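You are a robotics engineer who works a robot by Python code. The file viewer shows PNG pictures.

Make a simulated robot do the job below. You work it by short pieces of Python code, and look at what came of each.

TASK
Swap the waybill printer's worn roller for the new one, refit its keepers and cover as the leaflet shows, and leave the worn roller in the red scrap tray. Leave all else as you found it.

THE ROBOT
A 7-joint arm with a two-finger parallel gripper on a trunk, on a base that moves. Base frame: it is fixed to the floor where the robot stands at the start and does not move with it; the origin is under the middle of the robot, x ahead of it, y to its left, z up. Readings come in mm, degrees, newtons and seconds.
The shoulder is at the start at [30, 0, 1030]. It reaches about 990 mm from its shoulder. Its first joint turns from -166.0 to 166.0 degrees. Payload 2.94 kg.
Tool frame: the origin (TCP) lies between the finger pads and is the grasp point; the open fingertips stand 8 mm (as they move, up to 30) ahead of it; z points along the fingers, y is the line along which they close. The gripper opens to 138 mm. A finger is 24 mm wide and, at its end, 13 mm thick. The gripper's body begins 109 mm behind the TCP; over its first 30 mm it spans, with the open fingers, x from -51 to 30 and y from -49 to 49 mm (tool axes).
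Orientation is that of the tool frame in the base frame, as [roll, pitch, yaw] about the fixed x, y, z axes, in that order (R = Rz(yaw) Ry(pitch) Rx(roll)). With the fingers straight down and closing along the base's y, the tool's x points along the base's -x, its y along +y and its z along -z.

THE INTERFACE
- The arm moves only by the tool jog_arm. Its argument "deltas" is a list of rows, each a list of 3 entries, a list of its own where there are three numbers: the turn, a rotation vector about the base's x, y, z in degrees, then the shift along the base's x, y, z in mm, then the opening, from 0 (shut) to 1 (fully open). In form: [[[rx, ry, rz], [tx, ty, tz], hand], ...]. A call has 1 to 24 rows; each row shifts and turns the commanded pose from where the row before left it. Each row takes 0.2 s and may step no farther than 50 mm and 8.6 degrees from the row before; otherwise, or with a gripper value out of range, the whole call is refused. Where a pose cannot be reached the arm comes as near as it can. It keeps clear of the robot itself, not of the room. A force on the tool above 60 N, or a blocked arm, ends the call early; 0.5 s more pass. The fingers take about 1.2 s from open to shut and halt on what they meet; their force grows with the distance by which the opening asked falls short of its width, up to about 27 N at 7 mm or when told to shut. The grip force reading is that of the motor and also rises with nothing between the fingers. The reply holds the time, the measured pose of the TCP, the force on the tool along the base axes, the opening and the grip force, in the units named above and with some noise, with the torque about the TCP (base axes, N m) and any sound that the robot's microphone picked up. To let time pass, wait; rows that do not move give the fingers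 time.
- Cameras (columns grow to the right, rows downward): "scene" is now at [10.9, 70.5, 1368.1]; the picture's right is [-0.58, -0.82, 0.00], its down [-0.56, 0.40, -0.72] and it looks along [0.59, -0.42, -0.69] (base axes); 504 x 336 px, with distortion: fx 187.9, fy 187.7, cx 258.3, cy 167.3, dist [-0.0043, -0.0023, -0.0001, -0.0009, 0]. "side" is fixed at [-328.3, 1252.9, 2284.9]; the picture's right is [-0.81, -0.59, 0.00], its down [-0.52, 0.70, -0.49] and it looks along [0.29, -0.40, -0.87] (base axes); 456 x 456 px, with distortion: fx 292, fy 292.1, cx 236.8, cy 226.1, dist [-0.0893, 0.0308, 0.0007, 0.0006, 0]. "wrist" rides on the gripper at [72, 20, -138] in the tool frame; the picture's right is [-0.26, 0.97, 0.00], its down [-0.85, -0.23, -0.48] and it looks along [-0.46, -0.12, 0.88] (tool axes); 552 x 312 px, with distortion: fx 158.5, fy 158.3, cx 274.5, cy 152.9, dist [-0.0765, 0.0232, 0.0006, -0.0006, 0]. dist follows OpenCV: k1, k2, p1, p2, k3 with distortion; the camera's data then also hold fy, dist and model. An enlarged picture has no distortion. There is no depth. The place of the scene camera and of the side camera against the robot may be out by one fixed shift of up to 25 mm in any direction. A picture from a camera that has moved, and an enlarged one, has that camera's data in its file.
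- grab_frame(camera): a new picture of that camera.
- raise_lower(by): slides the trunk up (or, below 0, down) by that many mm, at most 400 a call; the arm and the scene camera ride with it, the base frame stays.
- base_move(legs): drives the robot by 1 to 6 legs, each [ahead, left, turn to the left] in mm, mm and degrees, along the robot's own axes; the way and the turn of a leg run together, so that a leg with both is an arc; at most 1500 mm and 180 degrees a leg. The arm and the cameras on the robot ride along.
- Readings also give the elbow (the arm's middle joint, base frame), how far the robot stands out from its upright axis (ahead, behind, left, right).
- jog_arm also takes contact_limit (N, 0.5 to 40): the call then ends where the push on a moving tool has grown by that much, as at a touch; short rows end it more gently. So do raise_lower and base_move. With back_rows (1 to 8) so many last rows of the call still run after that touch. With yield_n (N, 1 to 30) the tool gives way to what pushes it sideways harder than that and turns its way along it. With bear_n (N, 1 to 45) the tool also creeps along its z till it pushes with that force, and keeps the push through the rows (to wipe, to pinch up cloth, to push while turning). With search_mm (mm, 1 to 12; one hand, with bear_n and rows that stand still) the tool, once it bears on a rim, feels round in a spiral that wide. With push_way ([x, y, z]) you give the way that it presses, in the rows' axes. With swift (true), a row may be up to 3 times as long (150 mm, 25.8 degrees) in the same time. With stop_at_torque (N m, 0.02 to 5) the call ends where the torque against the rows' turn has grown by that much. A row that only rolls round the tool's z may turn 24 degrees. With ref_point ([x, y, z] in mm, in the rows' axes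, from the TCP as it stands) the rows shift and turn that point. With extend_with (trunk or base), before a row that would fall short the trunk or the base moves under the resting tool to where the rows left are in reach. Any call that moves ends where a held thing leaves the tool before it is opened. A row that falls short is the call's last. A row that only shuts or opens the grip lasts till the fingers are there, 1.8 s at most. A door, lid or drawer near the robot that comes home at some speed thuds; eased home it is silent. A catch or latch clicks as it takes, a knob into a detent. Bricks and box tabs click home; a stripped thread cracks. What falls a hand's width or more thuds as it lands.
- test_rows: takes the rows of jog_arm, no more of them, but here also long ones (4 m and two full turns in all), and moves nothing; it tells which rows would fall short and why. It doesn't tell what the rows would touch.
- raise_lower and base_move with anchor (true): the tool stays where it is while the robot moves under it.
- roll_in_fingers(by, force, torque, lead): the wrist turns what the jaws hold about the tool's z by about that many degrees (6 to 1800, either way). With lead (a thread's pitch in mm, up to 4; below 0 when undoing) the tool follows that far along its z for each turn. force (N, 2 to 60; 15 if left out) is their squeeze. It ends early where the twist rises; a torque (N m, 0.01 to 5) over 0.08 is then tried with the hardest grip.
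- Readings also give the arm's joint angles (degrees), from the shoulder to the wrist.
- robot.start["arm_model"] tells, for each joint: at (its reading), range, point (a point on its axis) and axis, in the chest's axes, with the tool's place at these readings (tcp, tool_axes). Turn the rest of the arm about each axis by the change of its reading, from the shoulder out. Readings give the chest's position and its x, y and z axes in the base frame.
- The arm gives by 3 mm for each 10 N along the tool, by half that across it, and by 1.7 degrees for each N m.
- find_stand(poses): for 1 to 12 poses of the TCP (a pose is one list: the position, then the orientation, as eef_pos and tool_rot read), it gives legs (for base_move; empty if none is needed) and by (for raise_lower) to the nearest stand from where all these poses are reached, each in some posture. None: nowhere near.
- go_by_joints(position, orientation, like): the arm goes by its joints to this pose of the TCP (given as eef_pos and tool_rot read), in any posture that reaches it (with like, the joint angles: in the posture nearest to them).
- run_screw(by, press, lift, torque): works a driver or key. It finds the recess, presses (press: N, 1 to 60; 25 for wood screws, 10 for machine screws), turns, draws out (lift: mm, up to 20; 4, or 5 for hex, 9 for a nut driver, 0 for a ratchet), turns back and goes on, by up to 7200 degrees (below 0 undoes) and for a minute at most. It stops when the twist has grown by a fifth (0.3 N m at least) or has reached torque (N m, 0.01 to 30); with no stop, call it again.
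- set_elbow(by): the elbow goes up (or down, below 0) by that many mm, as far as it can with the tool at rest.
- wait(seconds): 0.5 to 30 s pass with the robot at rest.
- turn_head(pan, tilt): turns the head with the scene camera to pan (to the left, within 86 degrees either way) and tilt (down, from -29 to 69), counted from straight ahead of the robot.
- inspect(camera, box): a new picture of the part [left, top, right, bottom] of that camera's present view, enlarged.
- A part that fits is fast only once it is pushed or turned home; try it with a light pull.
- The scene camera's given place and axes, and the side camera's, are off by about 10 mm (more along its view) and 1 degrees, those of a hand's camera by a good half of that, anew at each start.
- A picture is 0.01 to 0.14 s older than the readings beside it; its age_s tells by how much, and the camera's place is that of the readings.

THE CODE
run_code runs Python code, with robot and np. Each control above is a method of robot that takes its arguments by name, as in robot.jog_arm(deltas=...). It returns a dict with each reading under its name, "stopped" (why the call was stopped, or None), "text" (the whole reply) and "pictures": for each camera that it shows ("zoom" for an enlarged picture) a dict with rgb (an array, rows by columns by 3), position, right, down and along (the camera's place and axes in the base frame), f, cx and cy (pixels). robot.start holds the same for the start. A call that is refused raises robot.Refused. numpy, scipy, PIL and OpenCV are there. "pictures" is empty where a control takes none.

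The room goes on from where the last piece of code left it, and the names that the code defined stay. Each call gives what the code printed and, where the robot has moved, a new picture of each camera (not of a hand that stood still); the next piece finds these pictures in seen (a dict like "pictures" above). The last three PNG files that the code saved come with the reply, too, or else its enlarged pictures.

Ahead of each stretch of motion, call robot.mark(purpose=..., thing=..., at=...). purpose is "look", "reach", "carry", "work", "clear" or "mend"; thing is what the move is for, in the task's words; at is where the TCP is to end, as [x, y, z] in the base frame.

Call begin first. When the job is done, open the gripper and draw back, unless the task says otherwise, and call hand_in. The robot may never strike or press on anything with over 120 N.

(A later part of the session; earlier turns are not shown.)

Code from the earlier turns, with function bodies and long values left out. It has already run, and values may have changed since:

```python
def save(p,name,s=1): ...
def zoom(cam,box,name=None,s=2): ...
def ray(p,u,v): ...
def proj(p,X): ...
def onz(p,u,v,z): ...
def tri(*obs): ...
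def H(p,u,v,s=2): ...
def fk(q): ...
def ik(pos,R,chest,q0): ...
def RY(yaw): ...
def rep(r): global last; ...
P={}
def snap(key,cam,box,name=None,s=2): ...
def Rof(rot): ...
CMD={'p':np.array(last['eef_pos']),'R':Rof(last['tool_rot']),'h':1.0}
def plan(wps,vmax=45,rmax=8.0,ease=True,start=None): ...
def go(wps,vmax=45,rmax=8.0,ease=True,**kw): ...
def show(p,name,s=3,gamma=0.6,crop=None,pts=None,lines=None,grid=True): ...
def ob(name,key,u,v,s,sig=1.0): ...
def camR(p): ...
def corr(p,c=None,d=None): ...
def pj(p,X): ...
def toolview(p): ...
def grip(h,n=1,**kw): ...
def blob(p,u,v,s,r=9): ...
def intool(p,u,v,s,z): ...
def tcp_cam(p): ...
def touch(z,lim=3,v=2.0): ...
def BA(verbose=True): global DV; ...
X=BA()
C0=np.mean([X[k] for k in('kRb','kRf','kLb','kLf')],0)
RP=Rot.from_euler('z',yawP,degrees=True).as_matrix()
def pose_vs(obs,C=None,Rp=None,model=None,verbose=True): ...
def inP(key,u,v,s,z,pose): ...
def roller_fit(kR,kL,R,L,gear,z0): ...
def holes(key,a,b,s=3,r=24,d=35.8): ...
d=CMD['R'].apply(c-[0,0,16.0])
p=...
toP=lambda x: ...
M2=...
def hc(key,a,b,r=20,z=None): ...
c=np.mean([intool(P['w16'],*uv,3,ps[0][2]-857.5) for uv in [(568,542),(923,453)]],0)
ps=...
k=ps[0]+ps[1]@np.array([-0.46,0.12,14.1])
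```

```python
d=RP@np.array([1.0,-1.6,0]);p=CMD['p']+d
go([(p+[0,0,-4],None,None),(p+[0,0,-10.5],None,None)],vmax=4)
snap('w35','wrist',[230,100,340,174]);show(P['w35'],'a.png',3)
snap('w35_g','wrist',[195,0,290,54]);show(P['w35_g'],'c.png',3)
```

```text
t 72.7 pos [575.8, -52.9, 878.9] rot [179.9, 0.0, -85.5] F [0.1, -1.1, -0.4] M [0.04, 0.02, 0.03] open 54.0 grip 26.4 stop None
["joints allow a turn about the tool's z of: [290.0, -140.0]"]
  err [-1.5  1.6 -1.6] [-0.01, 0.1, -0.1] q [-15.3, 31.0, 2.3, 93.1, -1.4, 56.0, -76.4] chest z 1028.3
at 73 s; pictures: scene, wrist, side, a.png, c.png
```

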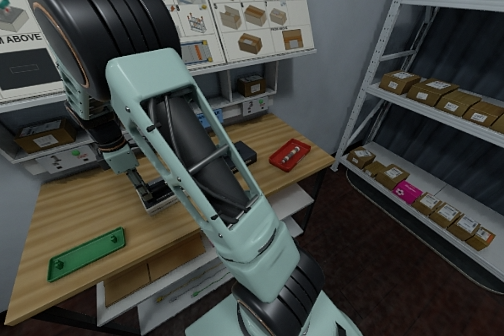

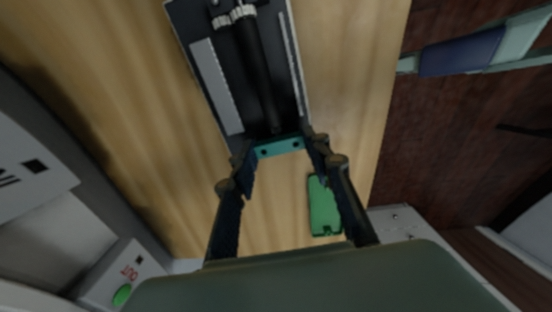

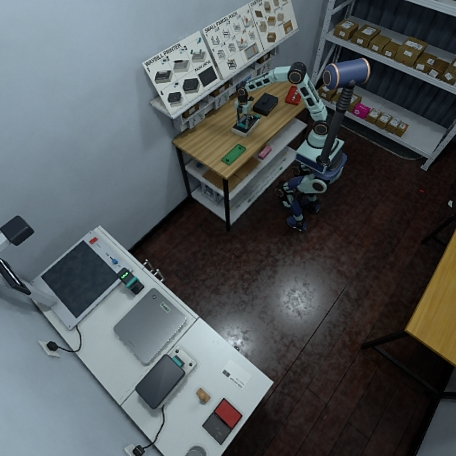

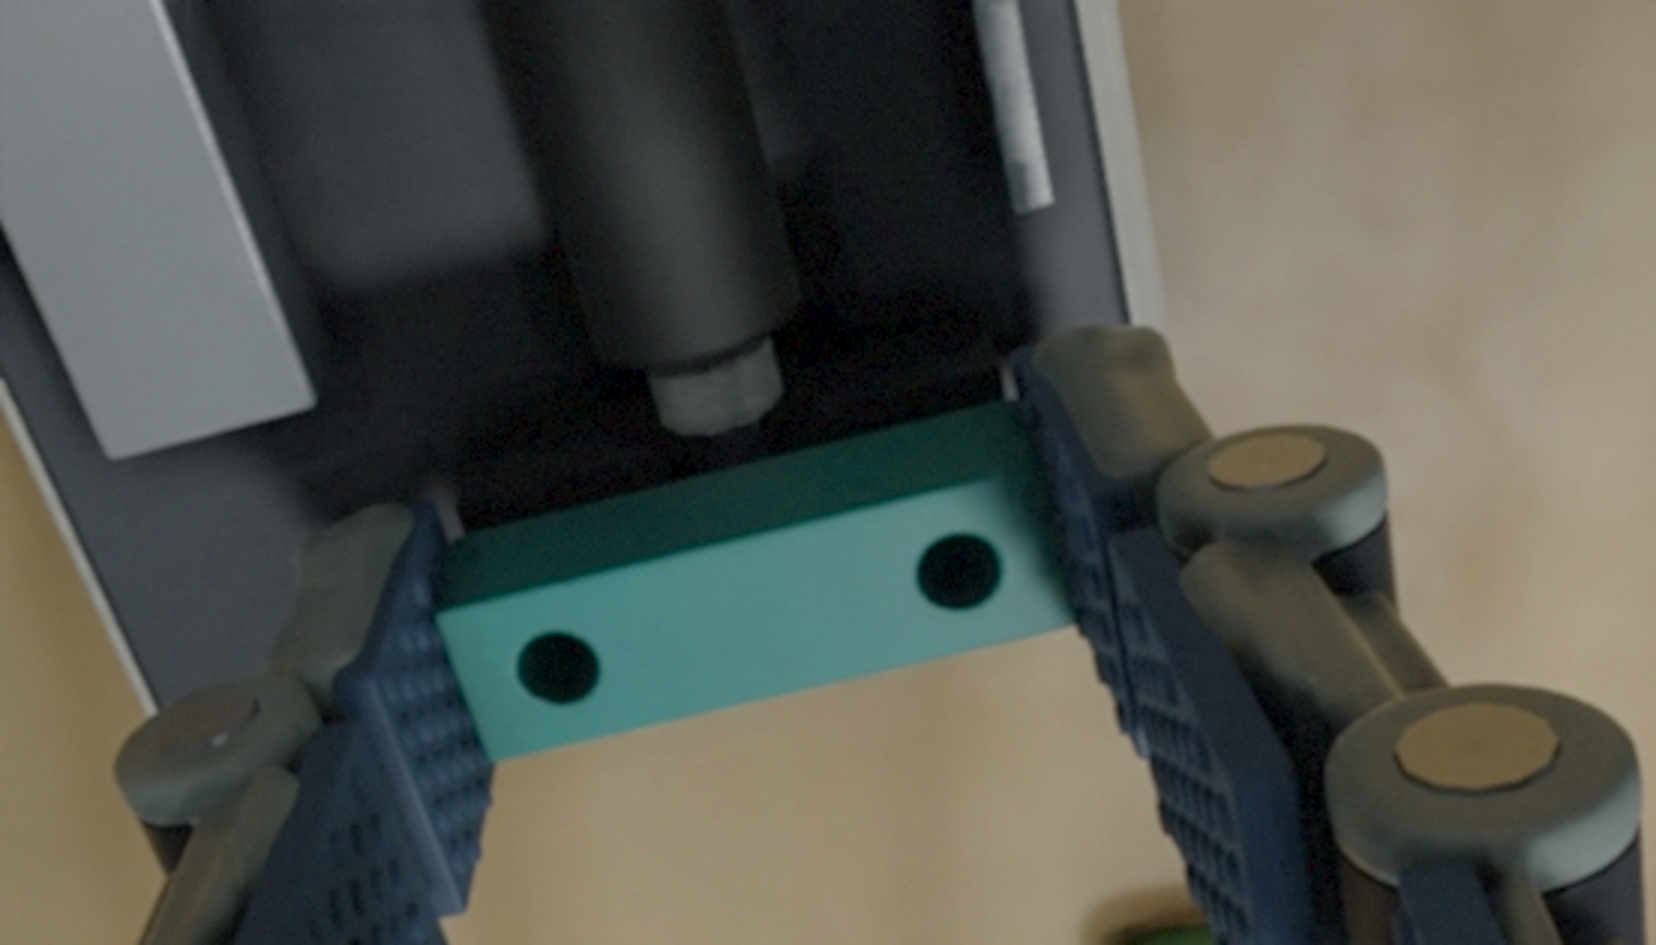

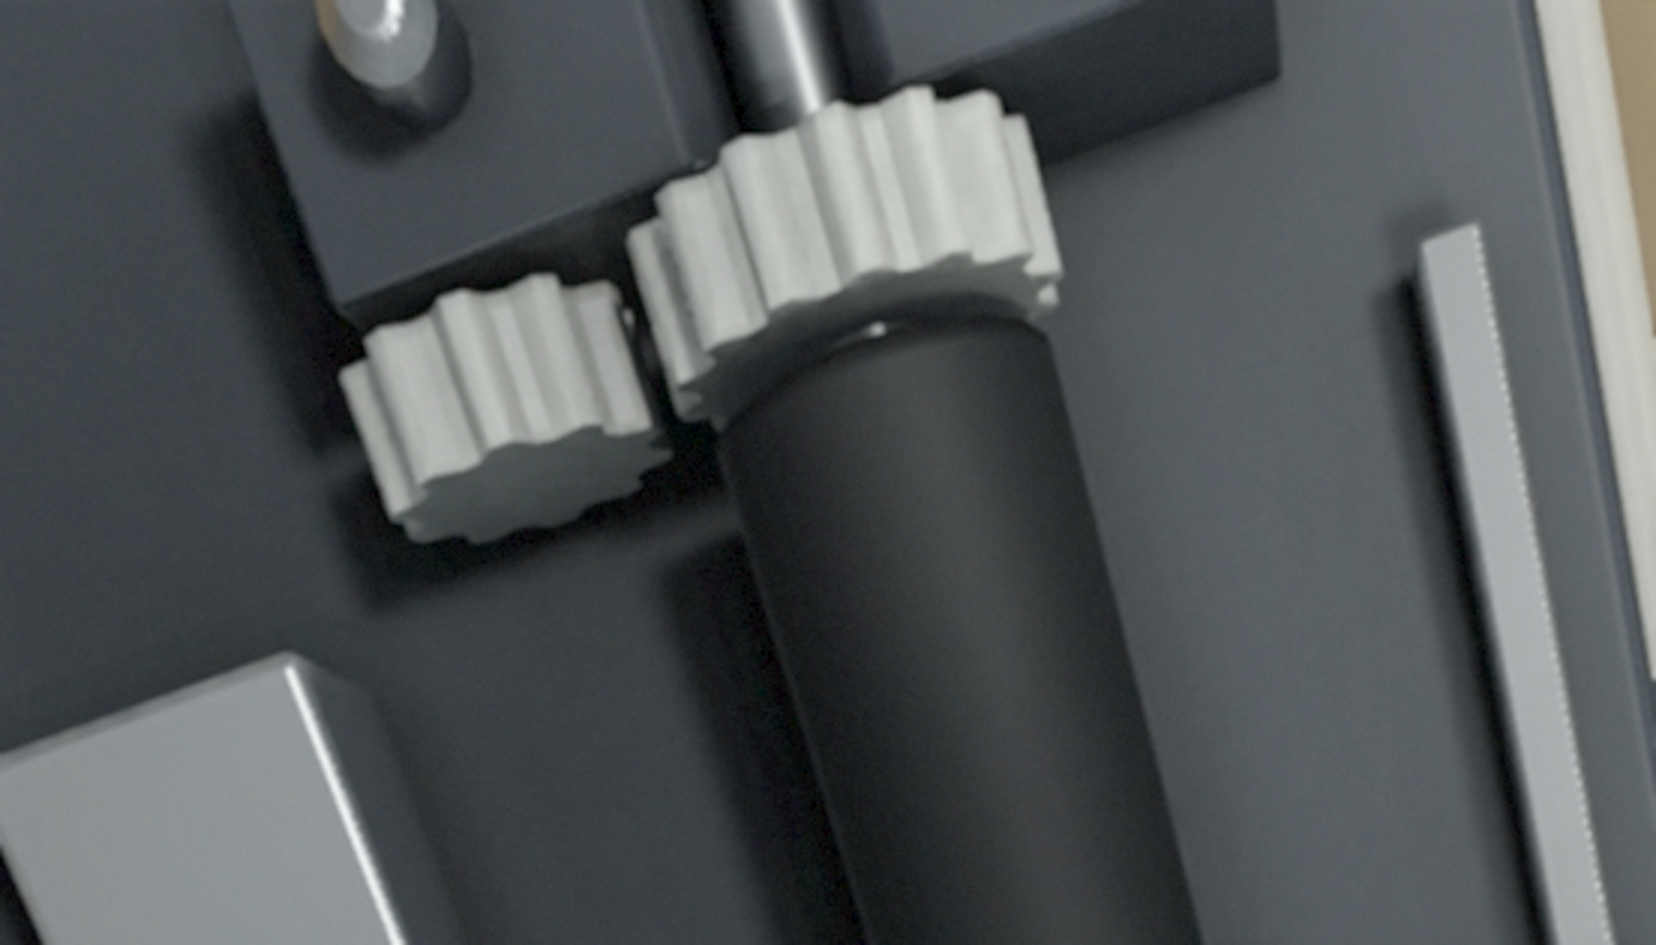

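```python
ps=pose_vs([('w35','headFL',317,403,3),('w35','headBL',111,462,3),('w35','barLb',1018,214,3),('w35_g','headFR',291,652,3),('w35_g','pinRb',369,6,3)],model=M2)
k=ps[0]+ps[1]@np.array([-0.46,0.12,14.1]);print('held keeper',k)
d=RP@np.array([-k[0],70-k[1],0])*0.8;print(d)
if np.linalg.norm(d)<1.6:
    robot.mark(purpose='work',thing='left keeper',at=[575.5,-52,871.5])
    p=CMD['p']+d;dz=k[2]-857.5
    r=go([(p+[0,0,-1.2],None,None),(p+[0,0,-dz-6],None,None)],vmax=1.2,ease=False,contact_limit=16)
    if r['stopped']: CMD['p']=np.array([p[0],p[1],r['eef_pos'][2]])
    snap('w36','wrist',[230,100,340,174]);show(P['w36'],'a.png',3);holes('w36',(558,667),(959,570),r=20)
    snap('w36_g','wrist',[195,0,290,54]);show(P['w36_g'],'c.png',3)
    snap('s36','side',[222,108,260,146]);show(P['s36'],'b.png',2)
```

```text
TCP in printer frame [ -0.59  68.97 879.94] rot corr [-0.06  0.04 -0.06] by eef [  0.26  68.63 878.9 ] by cam [ -1.06  70.48 879.37] res 3.4
held keeper [ -0.7  69.4 865.8]
[0.6 0.5 0. ]
t 75.4 pos [575.4, -53.0, 873.0] rot [-179.9, 0.1, -85.5] F [-2.0, -0.7, 13.8] M [-0.02, 0.21, 0.0] open 54.0 grip 26.5 stop None
["joints allow a turn about the tool's z of: [290.0, -140.0]", 'heard: snap']
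  err [-2.5  1.   6.8] [0.11, -0.09, -0.1] q [-15.2, 31.7, 2.4, 93.2, -1.4, 55.1, -76.3] chest z 1028.8
w36 px [185.69 222.31] [319.39 190.08] tool centre [-0.84 -0.03 14.77] angle -0.05
at 75 s; pictures: scene, wrist, side, a.png, c.png, b.png
```

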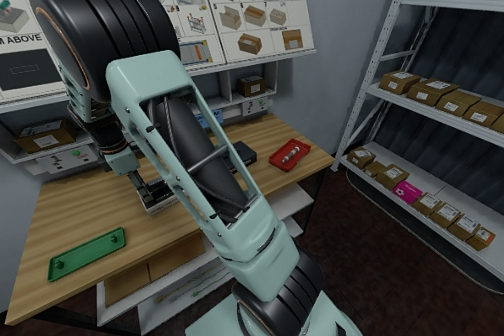

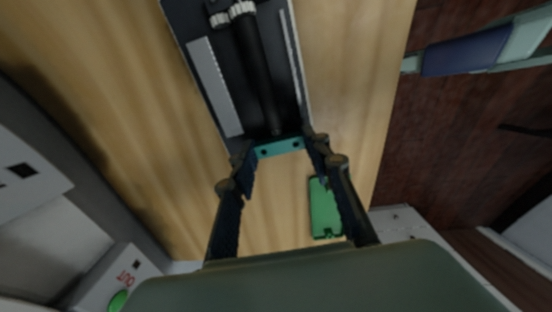

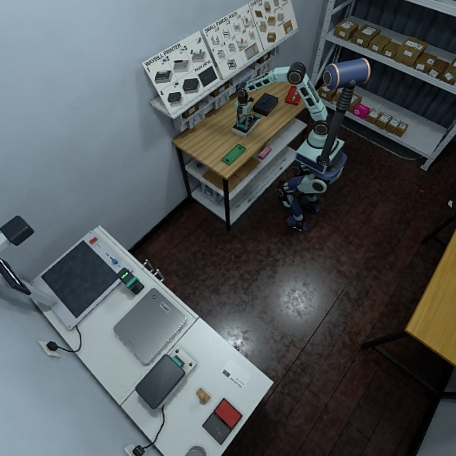

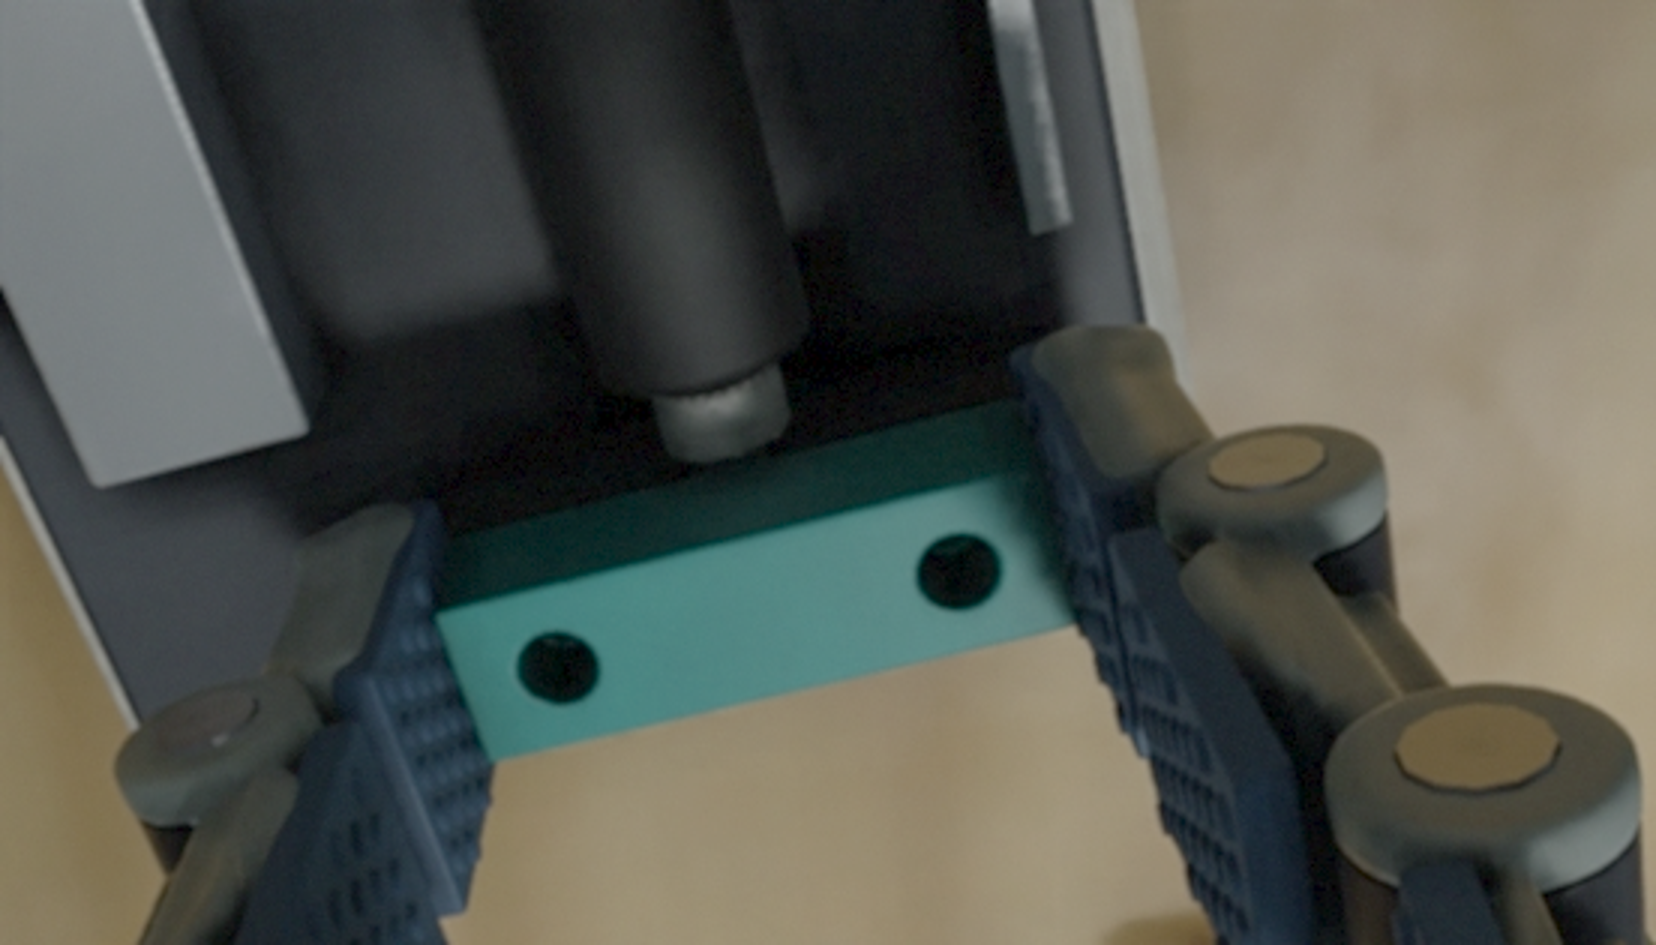

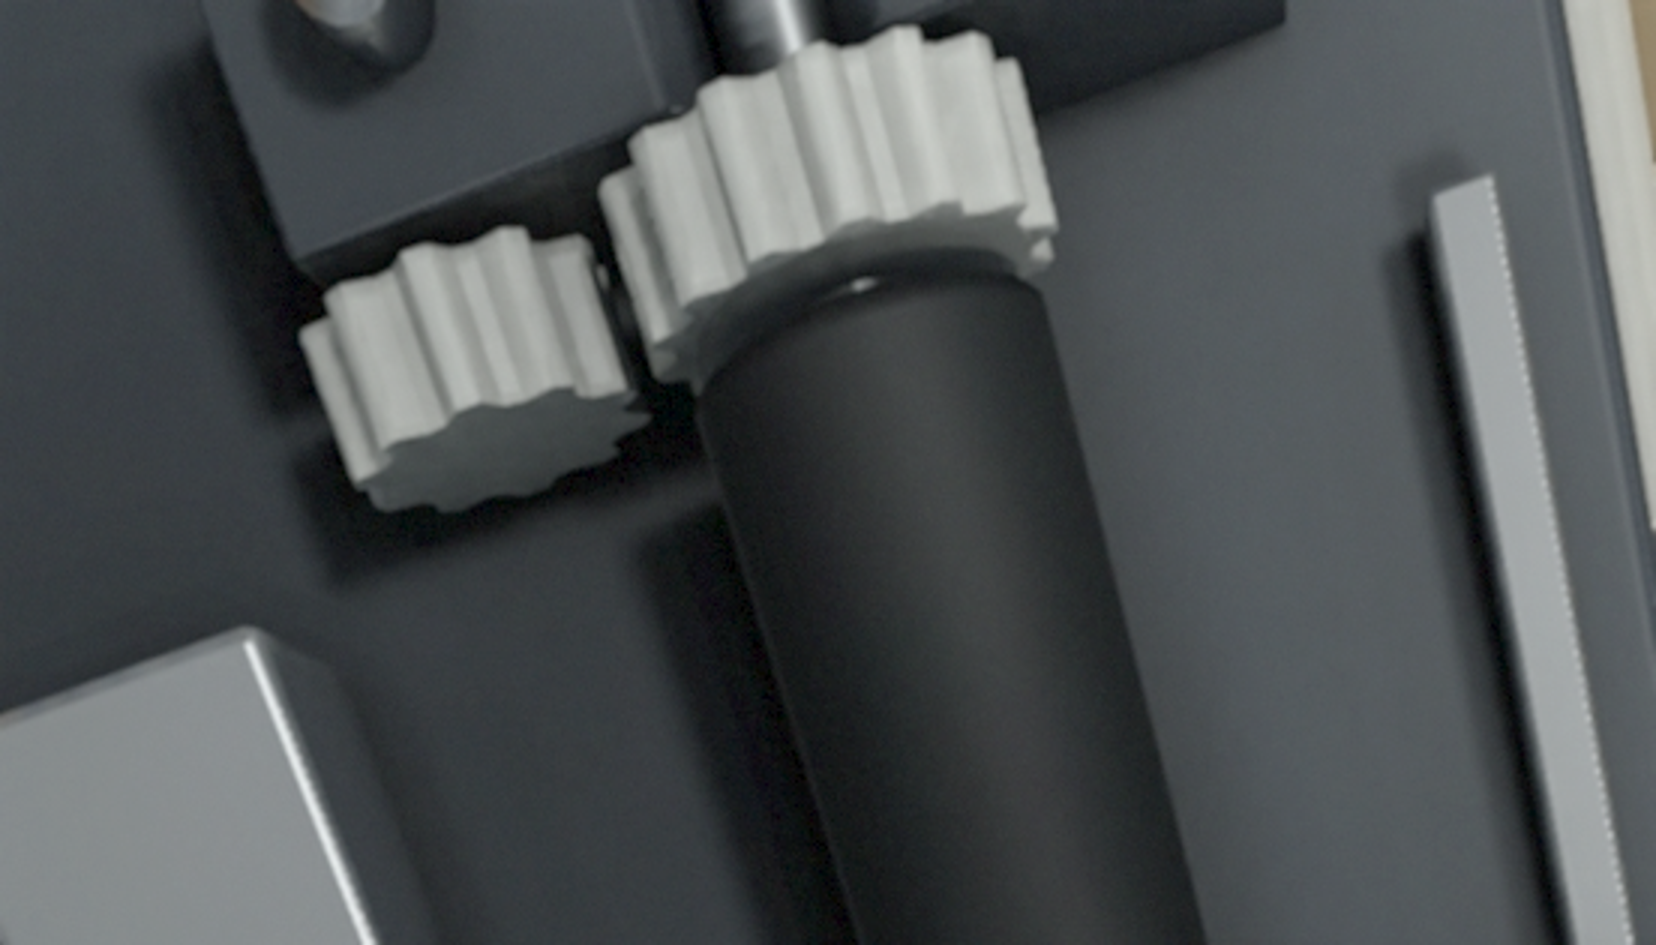

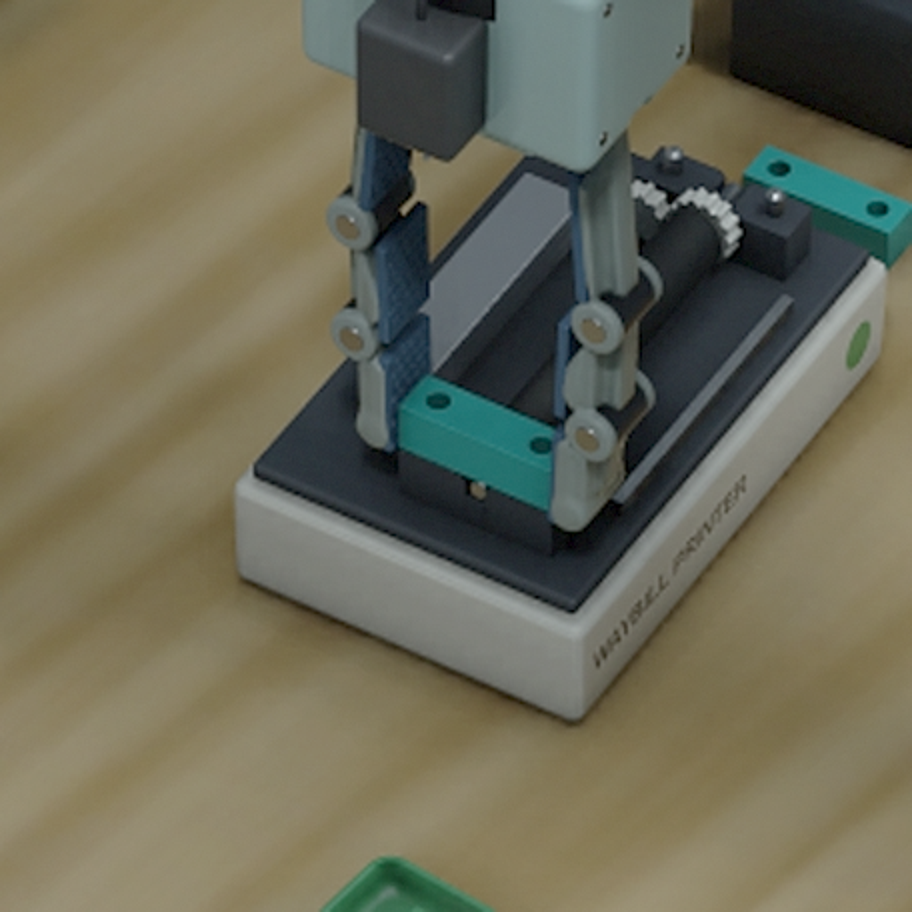

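```python
ps=pose_vs([('w36','headFL',309,431,3),('w36','headBL',98,491,3),('w36','barLb',1033,235,3),('w36_g','headFR',250,626,3)],model=M2)
print('keeper now',ps[0]+ps[1]@np.array([-0.6,0.05,14.4]))
ps=pose_vs([('w17','headFL',213,340,3),('w17','barLb',1072,108,3)],model=M2)
c=holes('w17',(510,623),(986,507));print('keeper as found',ps[0]+ps[1]@c)
# same points in the full wrist picture's terms
for key,uvs in [('w17',[(213,340),(1072,108),(510,623),(986,507)]),('w36',[(309,431),(1033,235),(558,667),(959,570)])]:
    print(key,[intool(P[key],*uv,3,z) for uv,z in zip(uvs,(34.5,41.8,14.4,14.4))])
```

```text
TCP in printer frame [ -0.09  68.91 872.17] rot corr [ 0.    0.06 -0.04] by eef [ -0.15  68.56 873.  ] by cam [ -0.14  69.58 872.24] res 1.1
keeper now [ -0.1  69.5 857.8]
TCP in printer frame [ -0.35  68.04 872.53] rot corr [ 0.    0.01 -0.24] by eef [ -0.55  68.59 871.9 ] by cam [ -1.58  67.24 870.87] res 0.3
w17 px [169.65 207.73] [328.28 169.26] tool centre [-1.63 -0.14 14.47] angle 0.08
keeper as found [ -0.2  69.7 858.1]
w17 [array([ 18.5, -37.4,  34.5]), array([16.7, 31.6, 41.8]), array([ -1.5, -18. ,  14.4]), array([-1.4, 17.8, 14.4])]
w36 [array([ 19.3, -37.2,  34.5]), array([17.4, 31.8, 41.8]), array([ -0.5, -17.8,  14.4]), array([-0.5, 17.9, 14.4])]
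at 75 s; pictures: none, as the robot has not moved
```

```python
robot.mark(purpose='clear',thing='left keeper',at=[575.5,-52.5,905])
r=rep(robot.jog_arm(deltas=[[[0,0,0],[0,0,4.5],0.0],[[0,0,0],[0,0,0],0.48]]));CMD['p']=CMD['p']+[0,0,4.5];CMD['h']=0.48
print(r['text'].split('\n')[-1])
p=CMD['p'].copy()
robot.mark(purpose='reach',thing='right keeper',at=[591,-259,812])
go([((p[0],p[1],896),None,None),((580,-80,908),None,None),((590,-232,906),None,None),((592.5,-260,878),274.5,None),((592.5,-260,835),None,None)],vmax=32)
snap('w37','wrist',[230,100,340,174]);show(P['w37'],'a.png',3)
snap('s37','side',[222,108,260,146]);show(P['s37'],'b.png',2)
```

```text
t 76.1 pos [575.5, -52.5, 869.8] rot [179.8, 0.2, -85.5] F [-0.2, -0.1, -0.3] M [0.0, 0.02, 0.0] open 66.5 grip 0.0 stop None
head pan, tilt: [-35.4, 43.6]
t 78.8 pos [592.2, -258.0, 833.5] rot [179.9, 0.2, -85.5] F [0.8, -0.4, -0.6] M [-0.03, -0.01, -0.01] open 66.5 grip 0.1 stop None
["joints allow a turn about the tool's z of: [320.0, -110.0]"]
  err [-0.3  2.  -1.5] [0.19, 0.12, 0.0] q [5.0, 34.4, -1.3, 95.7, 1.1, 50.0, -101.0] chest z 1028.3
at 79 s; pictures: scene, wrist, side, a.png, b.png
```

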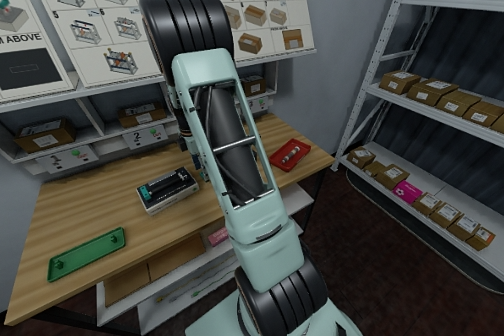

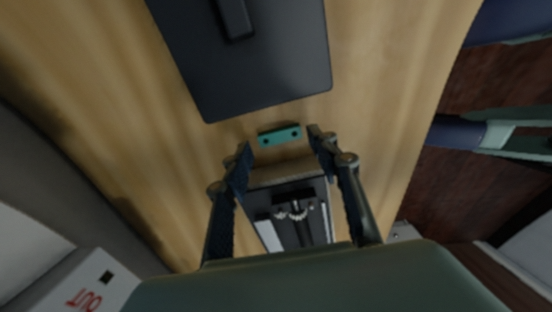

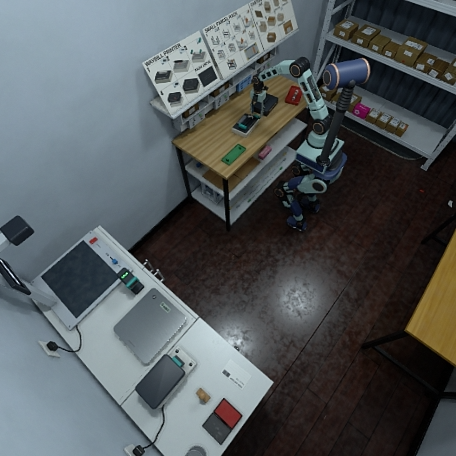

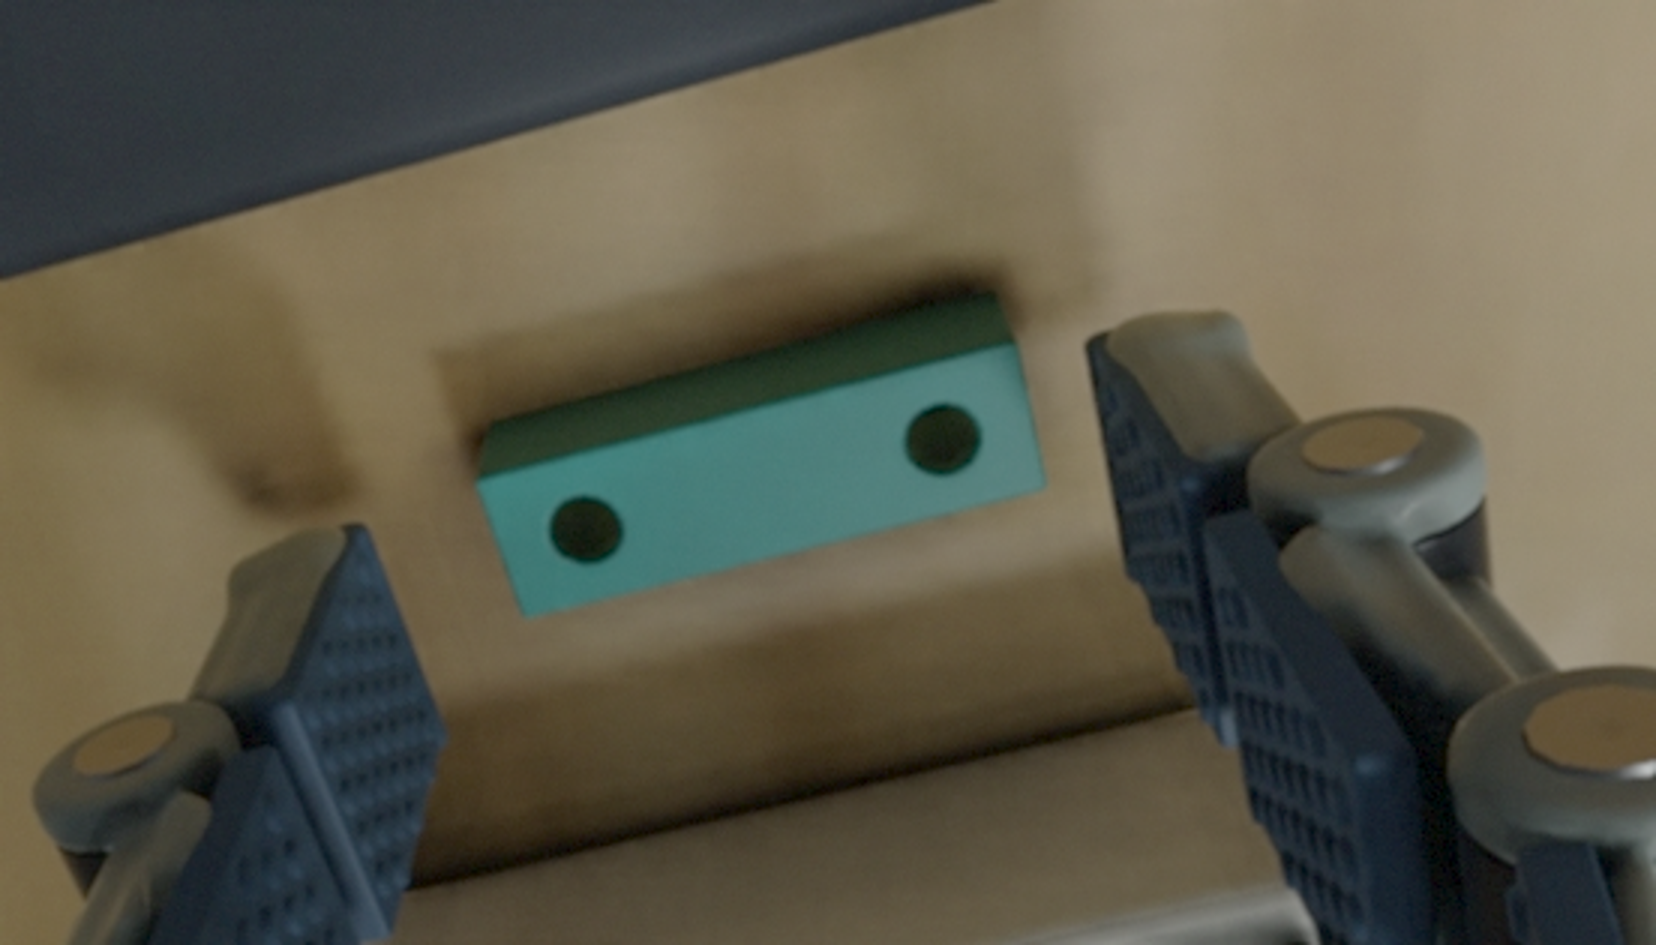

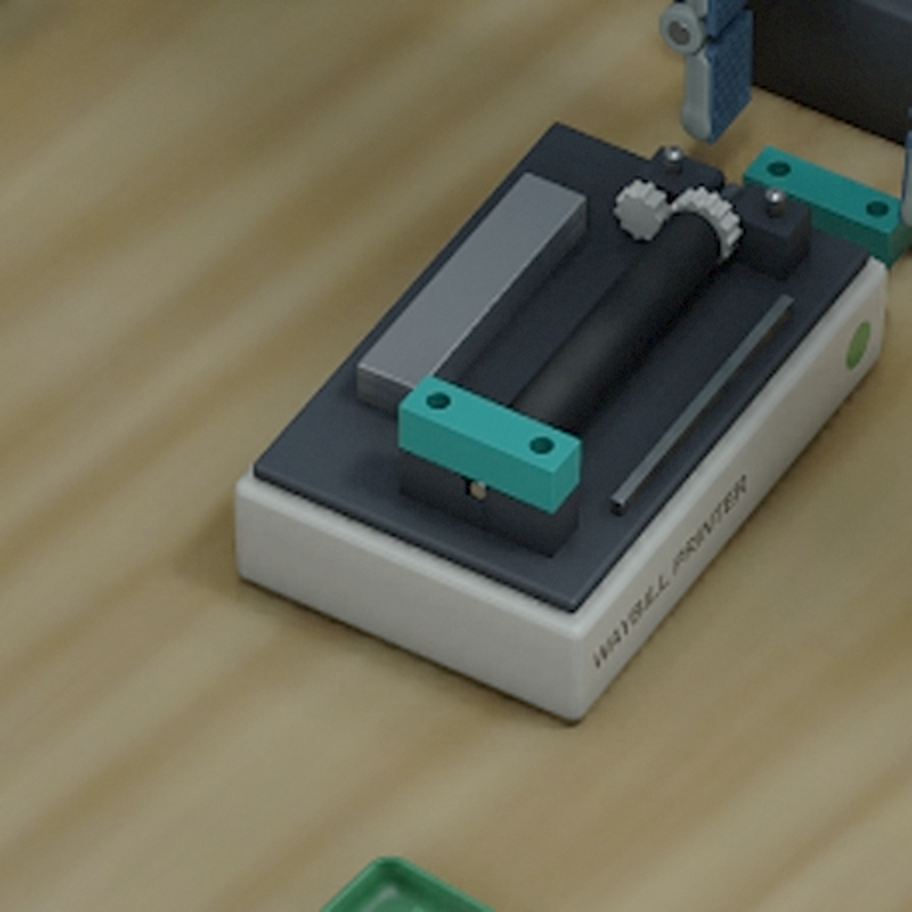

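```python
c=holes('w37',(586,529),(943,439),r=18)
d=CMD['R'].apply(c-[0,0,17.3]);d[:2]*=0.7;print(d)
go([(CMD['p']+d,None,0.45)],vmax=12)
if abs(last['wrist_force'][2])<3:
    grip(0.0)
    robot.mark(purpose='carry',thing='right keeper',at=[586.7,-191.2,874])
    p=CMD['p'].copy()
    go([((p[0],p[1],874),None,None),((591,-242,901),None,None),((588.5,-200,903),274.6,None),((588,-192.7,893),None,None)],vmax=25)
    snap('w38','wrist',[230,100,340,174]);show(P['w38'],'a.png',3);holes('w38',(556,648),(954,550),r=21)
    snap('w38_b','wrist',[240,160,340,226]);show(P['w38_b'],'b.png',3)
```

```text
w37 px [194.92 176.34] [313.74 146.16] tool centre [ 0.52  1.64 40.04] angle 0.19
[ -1.1  -0.5 -22.7]
t 80.0 pos [589.1, -259.0, 810.7] rot [179.9, 0.2, -85.5] F [0.8, 0.3, -0.3] M [0.0, -0.01, 0.02] open 63.0 grip 0.1 stop None
["joints allow a turn about the tool's z of: [320.0, -110.0]"]
  err [-2.3  1.5 -1.6] [0.19, 0.12, 0.0] q [5.2, 36.1, -1.1, 97.3, 1.0, 46.7, -101.2] chest z 1028.3
t 81.2 pos [589.1, -258.9, 810.6] rot [179.9, 0.2, -85.5] F [-0.8, -0.3, 0.1] M [-0.01, -0.01, 0.01] open 53.7 grip 26.9 stop None
t 83.2 pos [585.1, -191.4, 890.9] rot [179.8, 0.2, -85.5] F [0.0, 0.1, 0.2] M [0.01, 0.02, 0.04] open 53.7 grip 26.4 stop None
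["joints allow a turn about the tool's z of: [310.0, -120.0]"]
  err [-2.9  1.3 -2.1] [0.18, 0.22, -0.1] q [-0.9, 28.3, 0.8, 95.3, -0.4, 56.5, -92.6] chest z 1028.3
w38 px [185.17 216.97] [317.76 184.07] tool centre [-0.01 -0.06 16.48] angle 0.31
at 83 s; pictures: scene, wrist, side, a.png, b.png
```

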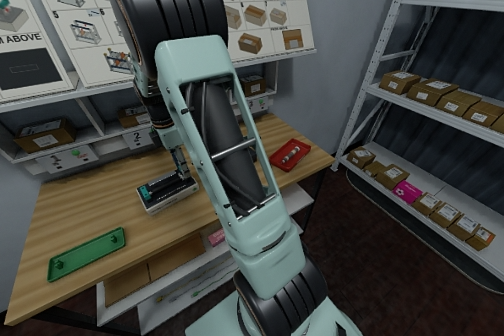

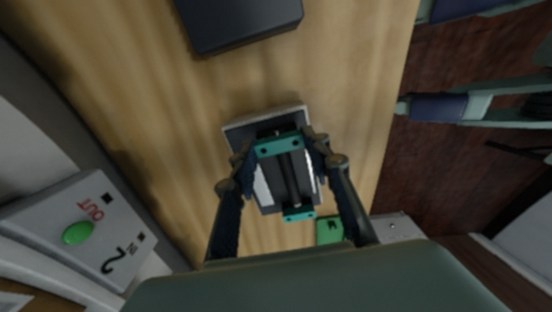

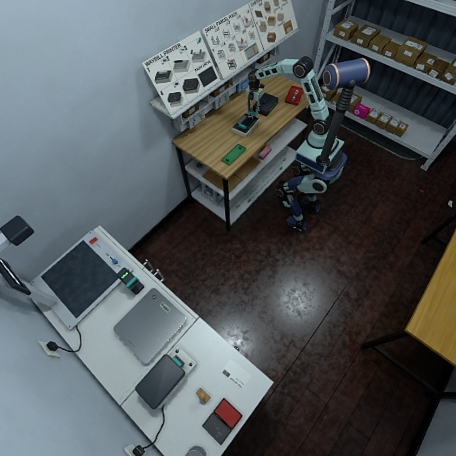

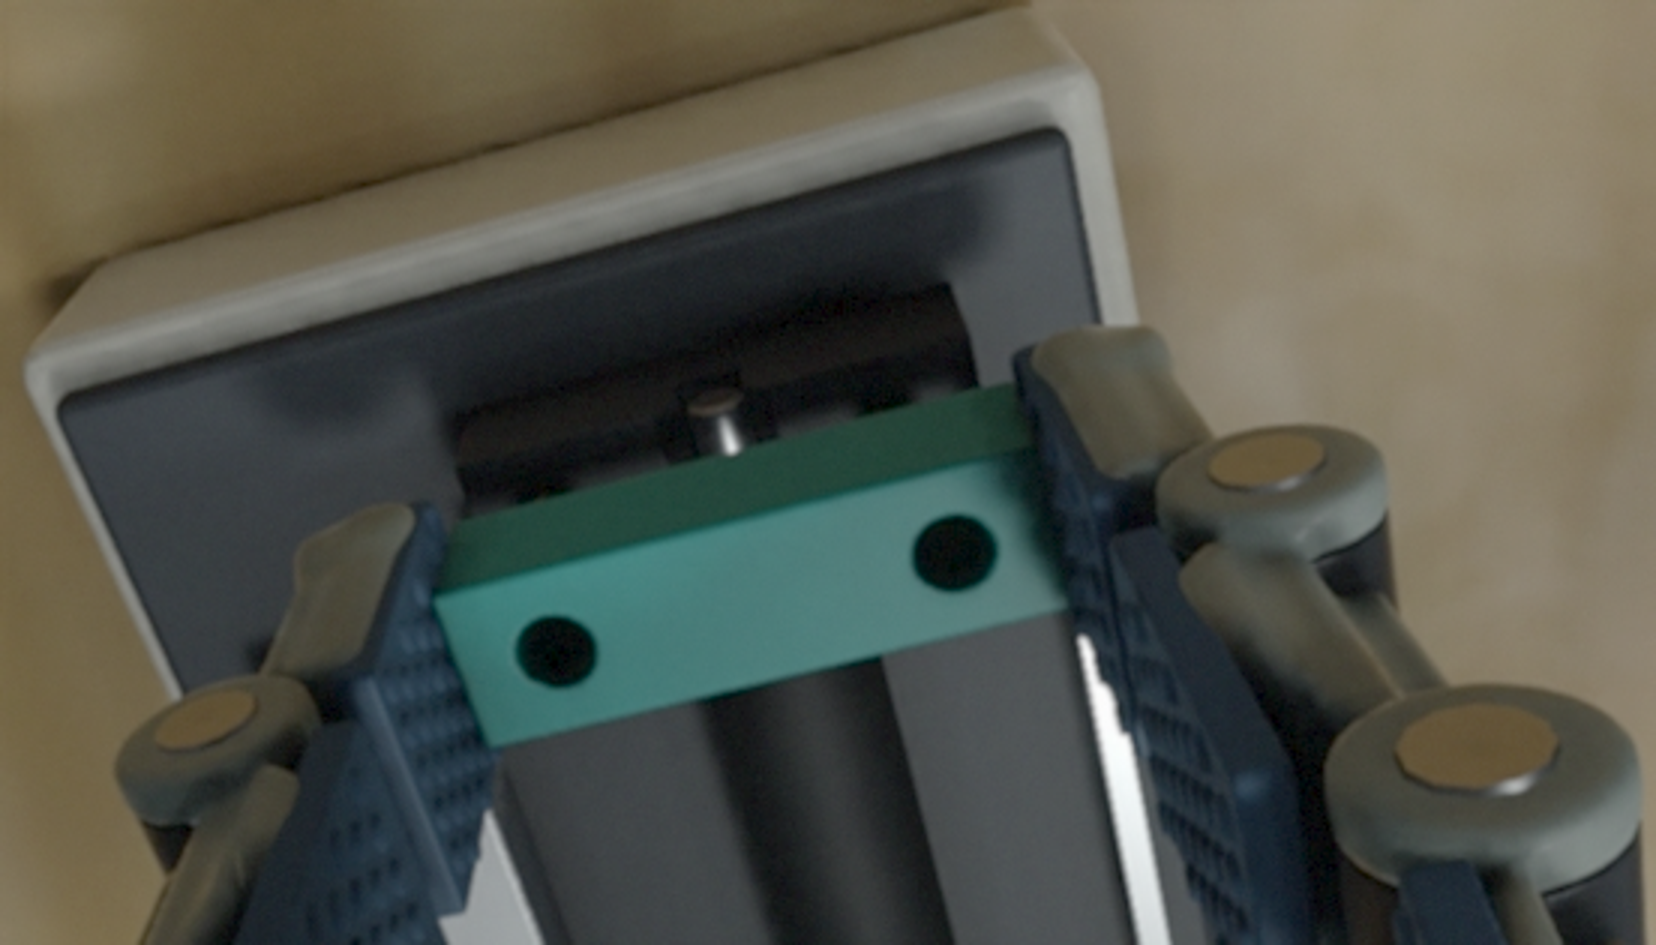

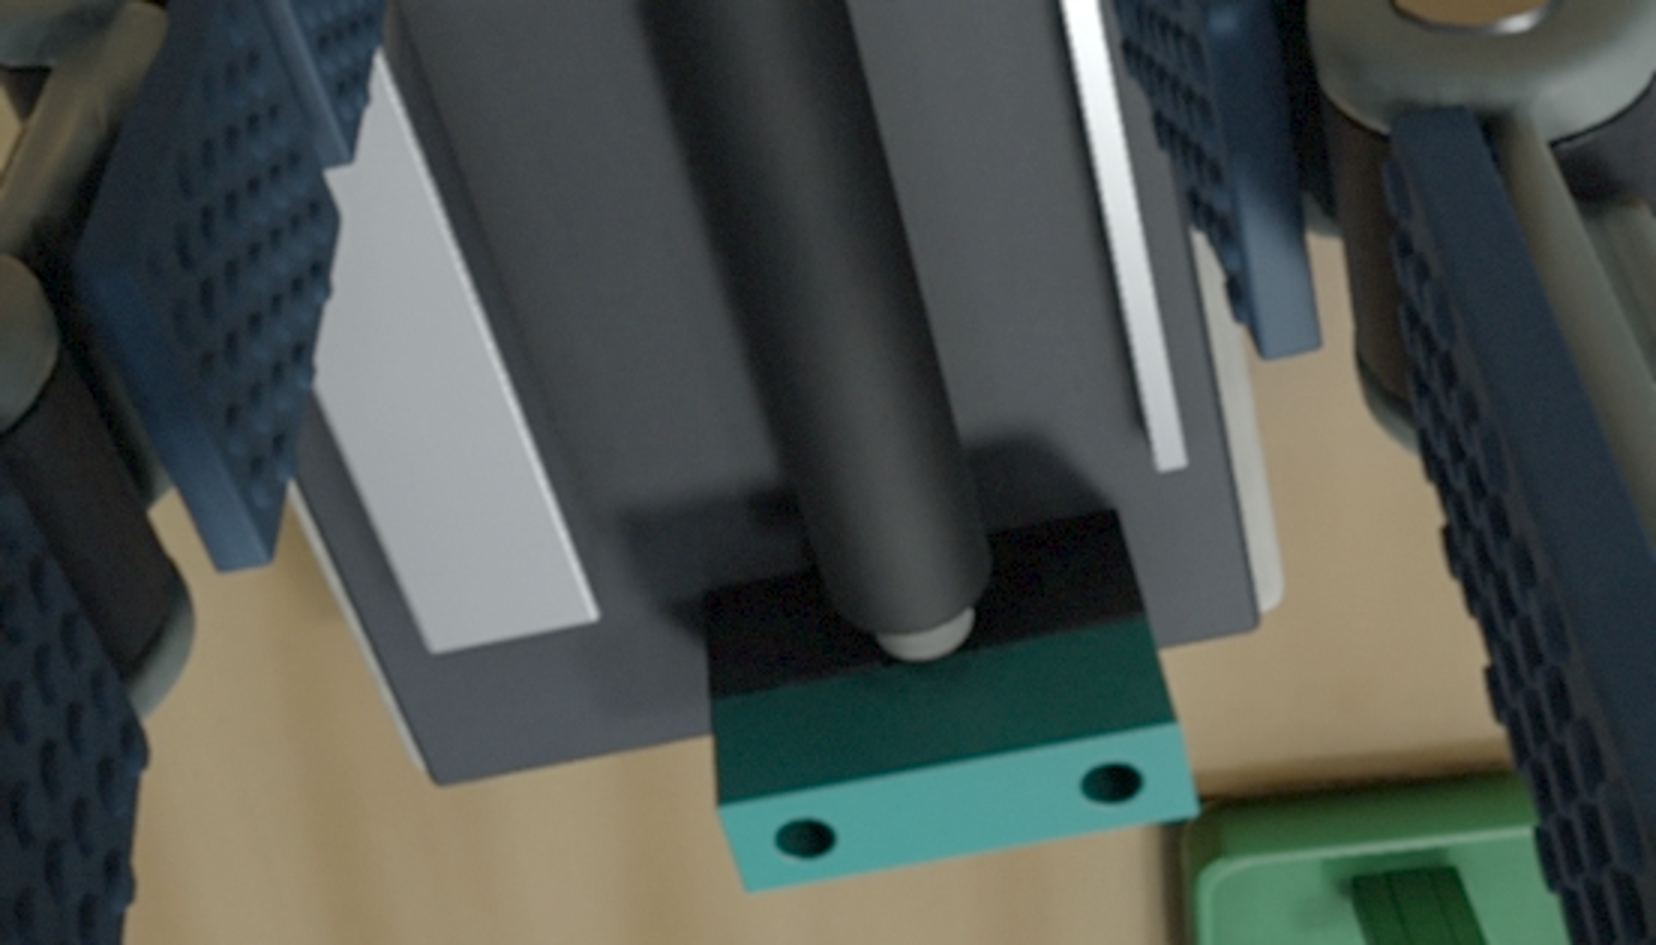

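```python
M2.update({'kLb':toP(X['kLb']),'kLf':toP(X['kLf'])})
ps=pose_vs([('w38','deckFR',1065,122,3),('w38','deckBR',54,401,3),('w38_b','kLb',805,838,3),('w38_b','kLf',1111,783,3),('w38_b','headFL',600,617,3),('w38_b','headBL',432,655,3),('w38_b','barLb',1159,472,3)],model=M2)
kR=np.array([-0.01,-0.06,16.5]);k=ps[0]+ps[1]@kR;print('held keeper',k,'target',(toP(X['kRb'])+toP(X['kRf']))/2)
d=RP@np.array([-k[0],-70-k[1],0])*0.75;print(d)
if np.linalg.norm(d)<4:
    p=CMD['p']+d;dz=k[2]-867
    go([(p+[0,0,-3],None,None),(p+[0,0,-dz],None,None)],vmax=4)
    snap('w39','wrist',[230,100,340,174]);show(P['w39'],'a.png',3)
    snap('w39_b','wrist',[240,160,340,226]);show(P['w39_b'],'b.png',3)
```

```text
TCP in printer frame [ -2.01 -71.06 891.19] rot corr [-0.11  0.    0.03] by eef [ -1.61 -70.17 890.9 ] by cam [ -1.68 -71.07 890.48] res 1.4
held keeper [ -2.  -71.  874.7] target [  0.  -70.  857.8]
[1.4 0.9 0. ]
t 84.3 pos [587.2, -191.0, 884.6] rot [179.9, 0.2, -85.5] F [-0.4, -0.7, -0.5] M [-0.01, 0.04, 0.0] open 53.7 grip 26.3 stop None
["joints allow a turn about the tool's z of: [310.0, -120.0]"]
  err [-2.2  0.8 -0.7] [0.19, 0.12, -0.1] q [-0.9, 29.0, 0.8, 95.5, -0.4, 55.6, -92.5] chest z 1028.3
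at 84 s; pictures: scene, wrist, side, a.png, b.png
```

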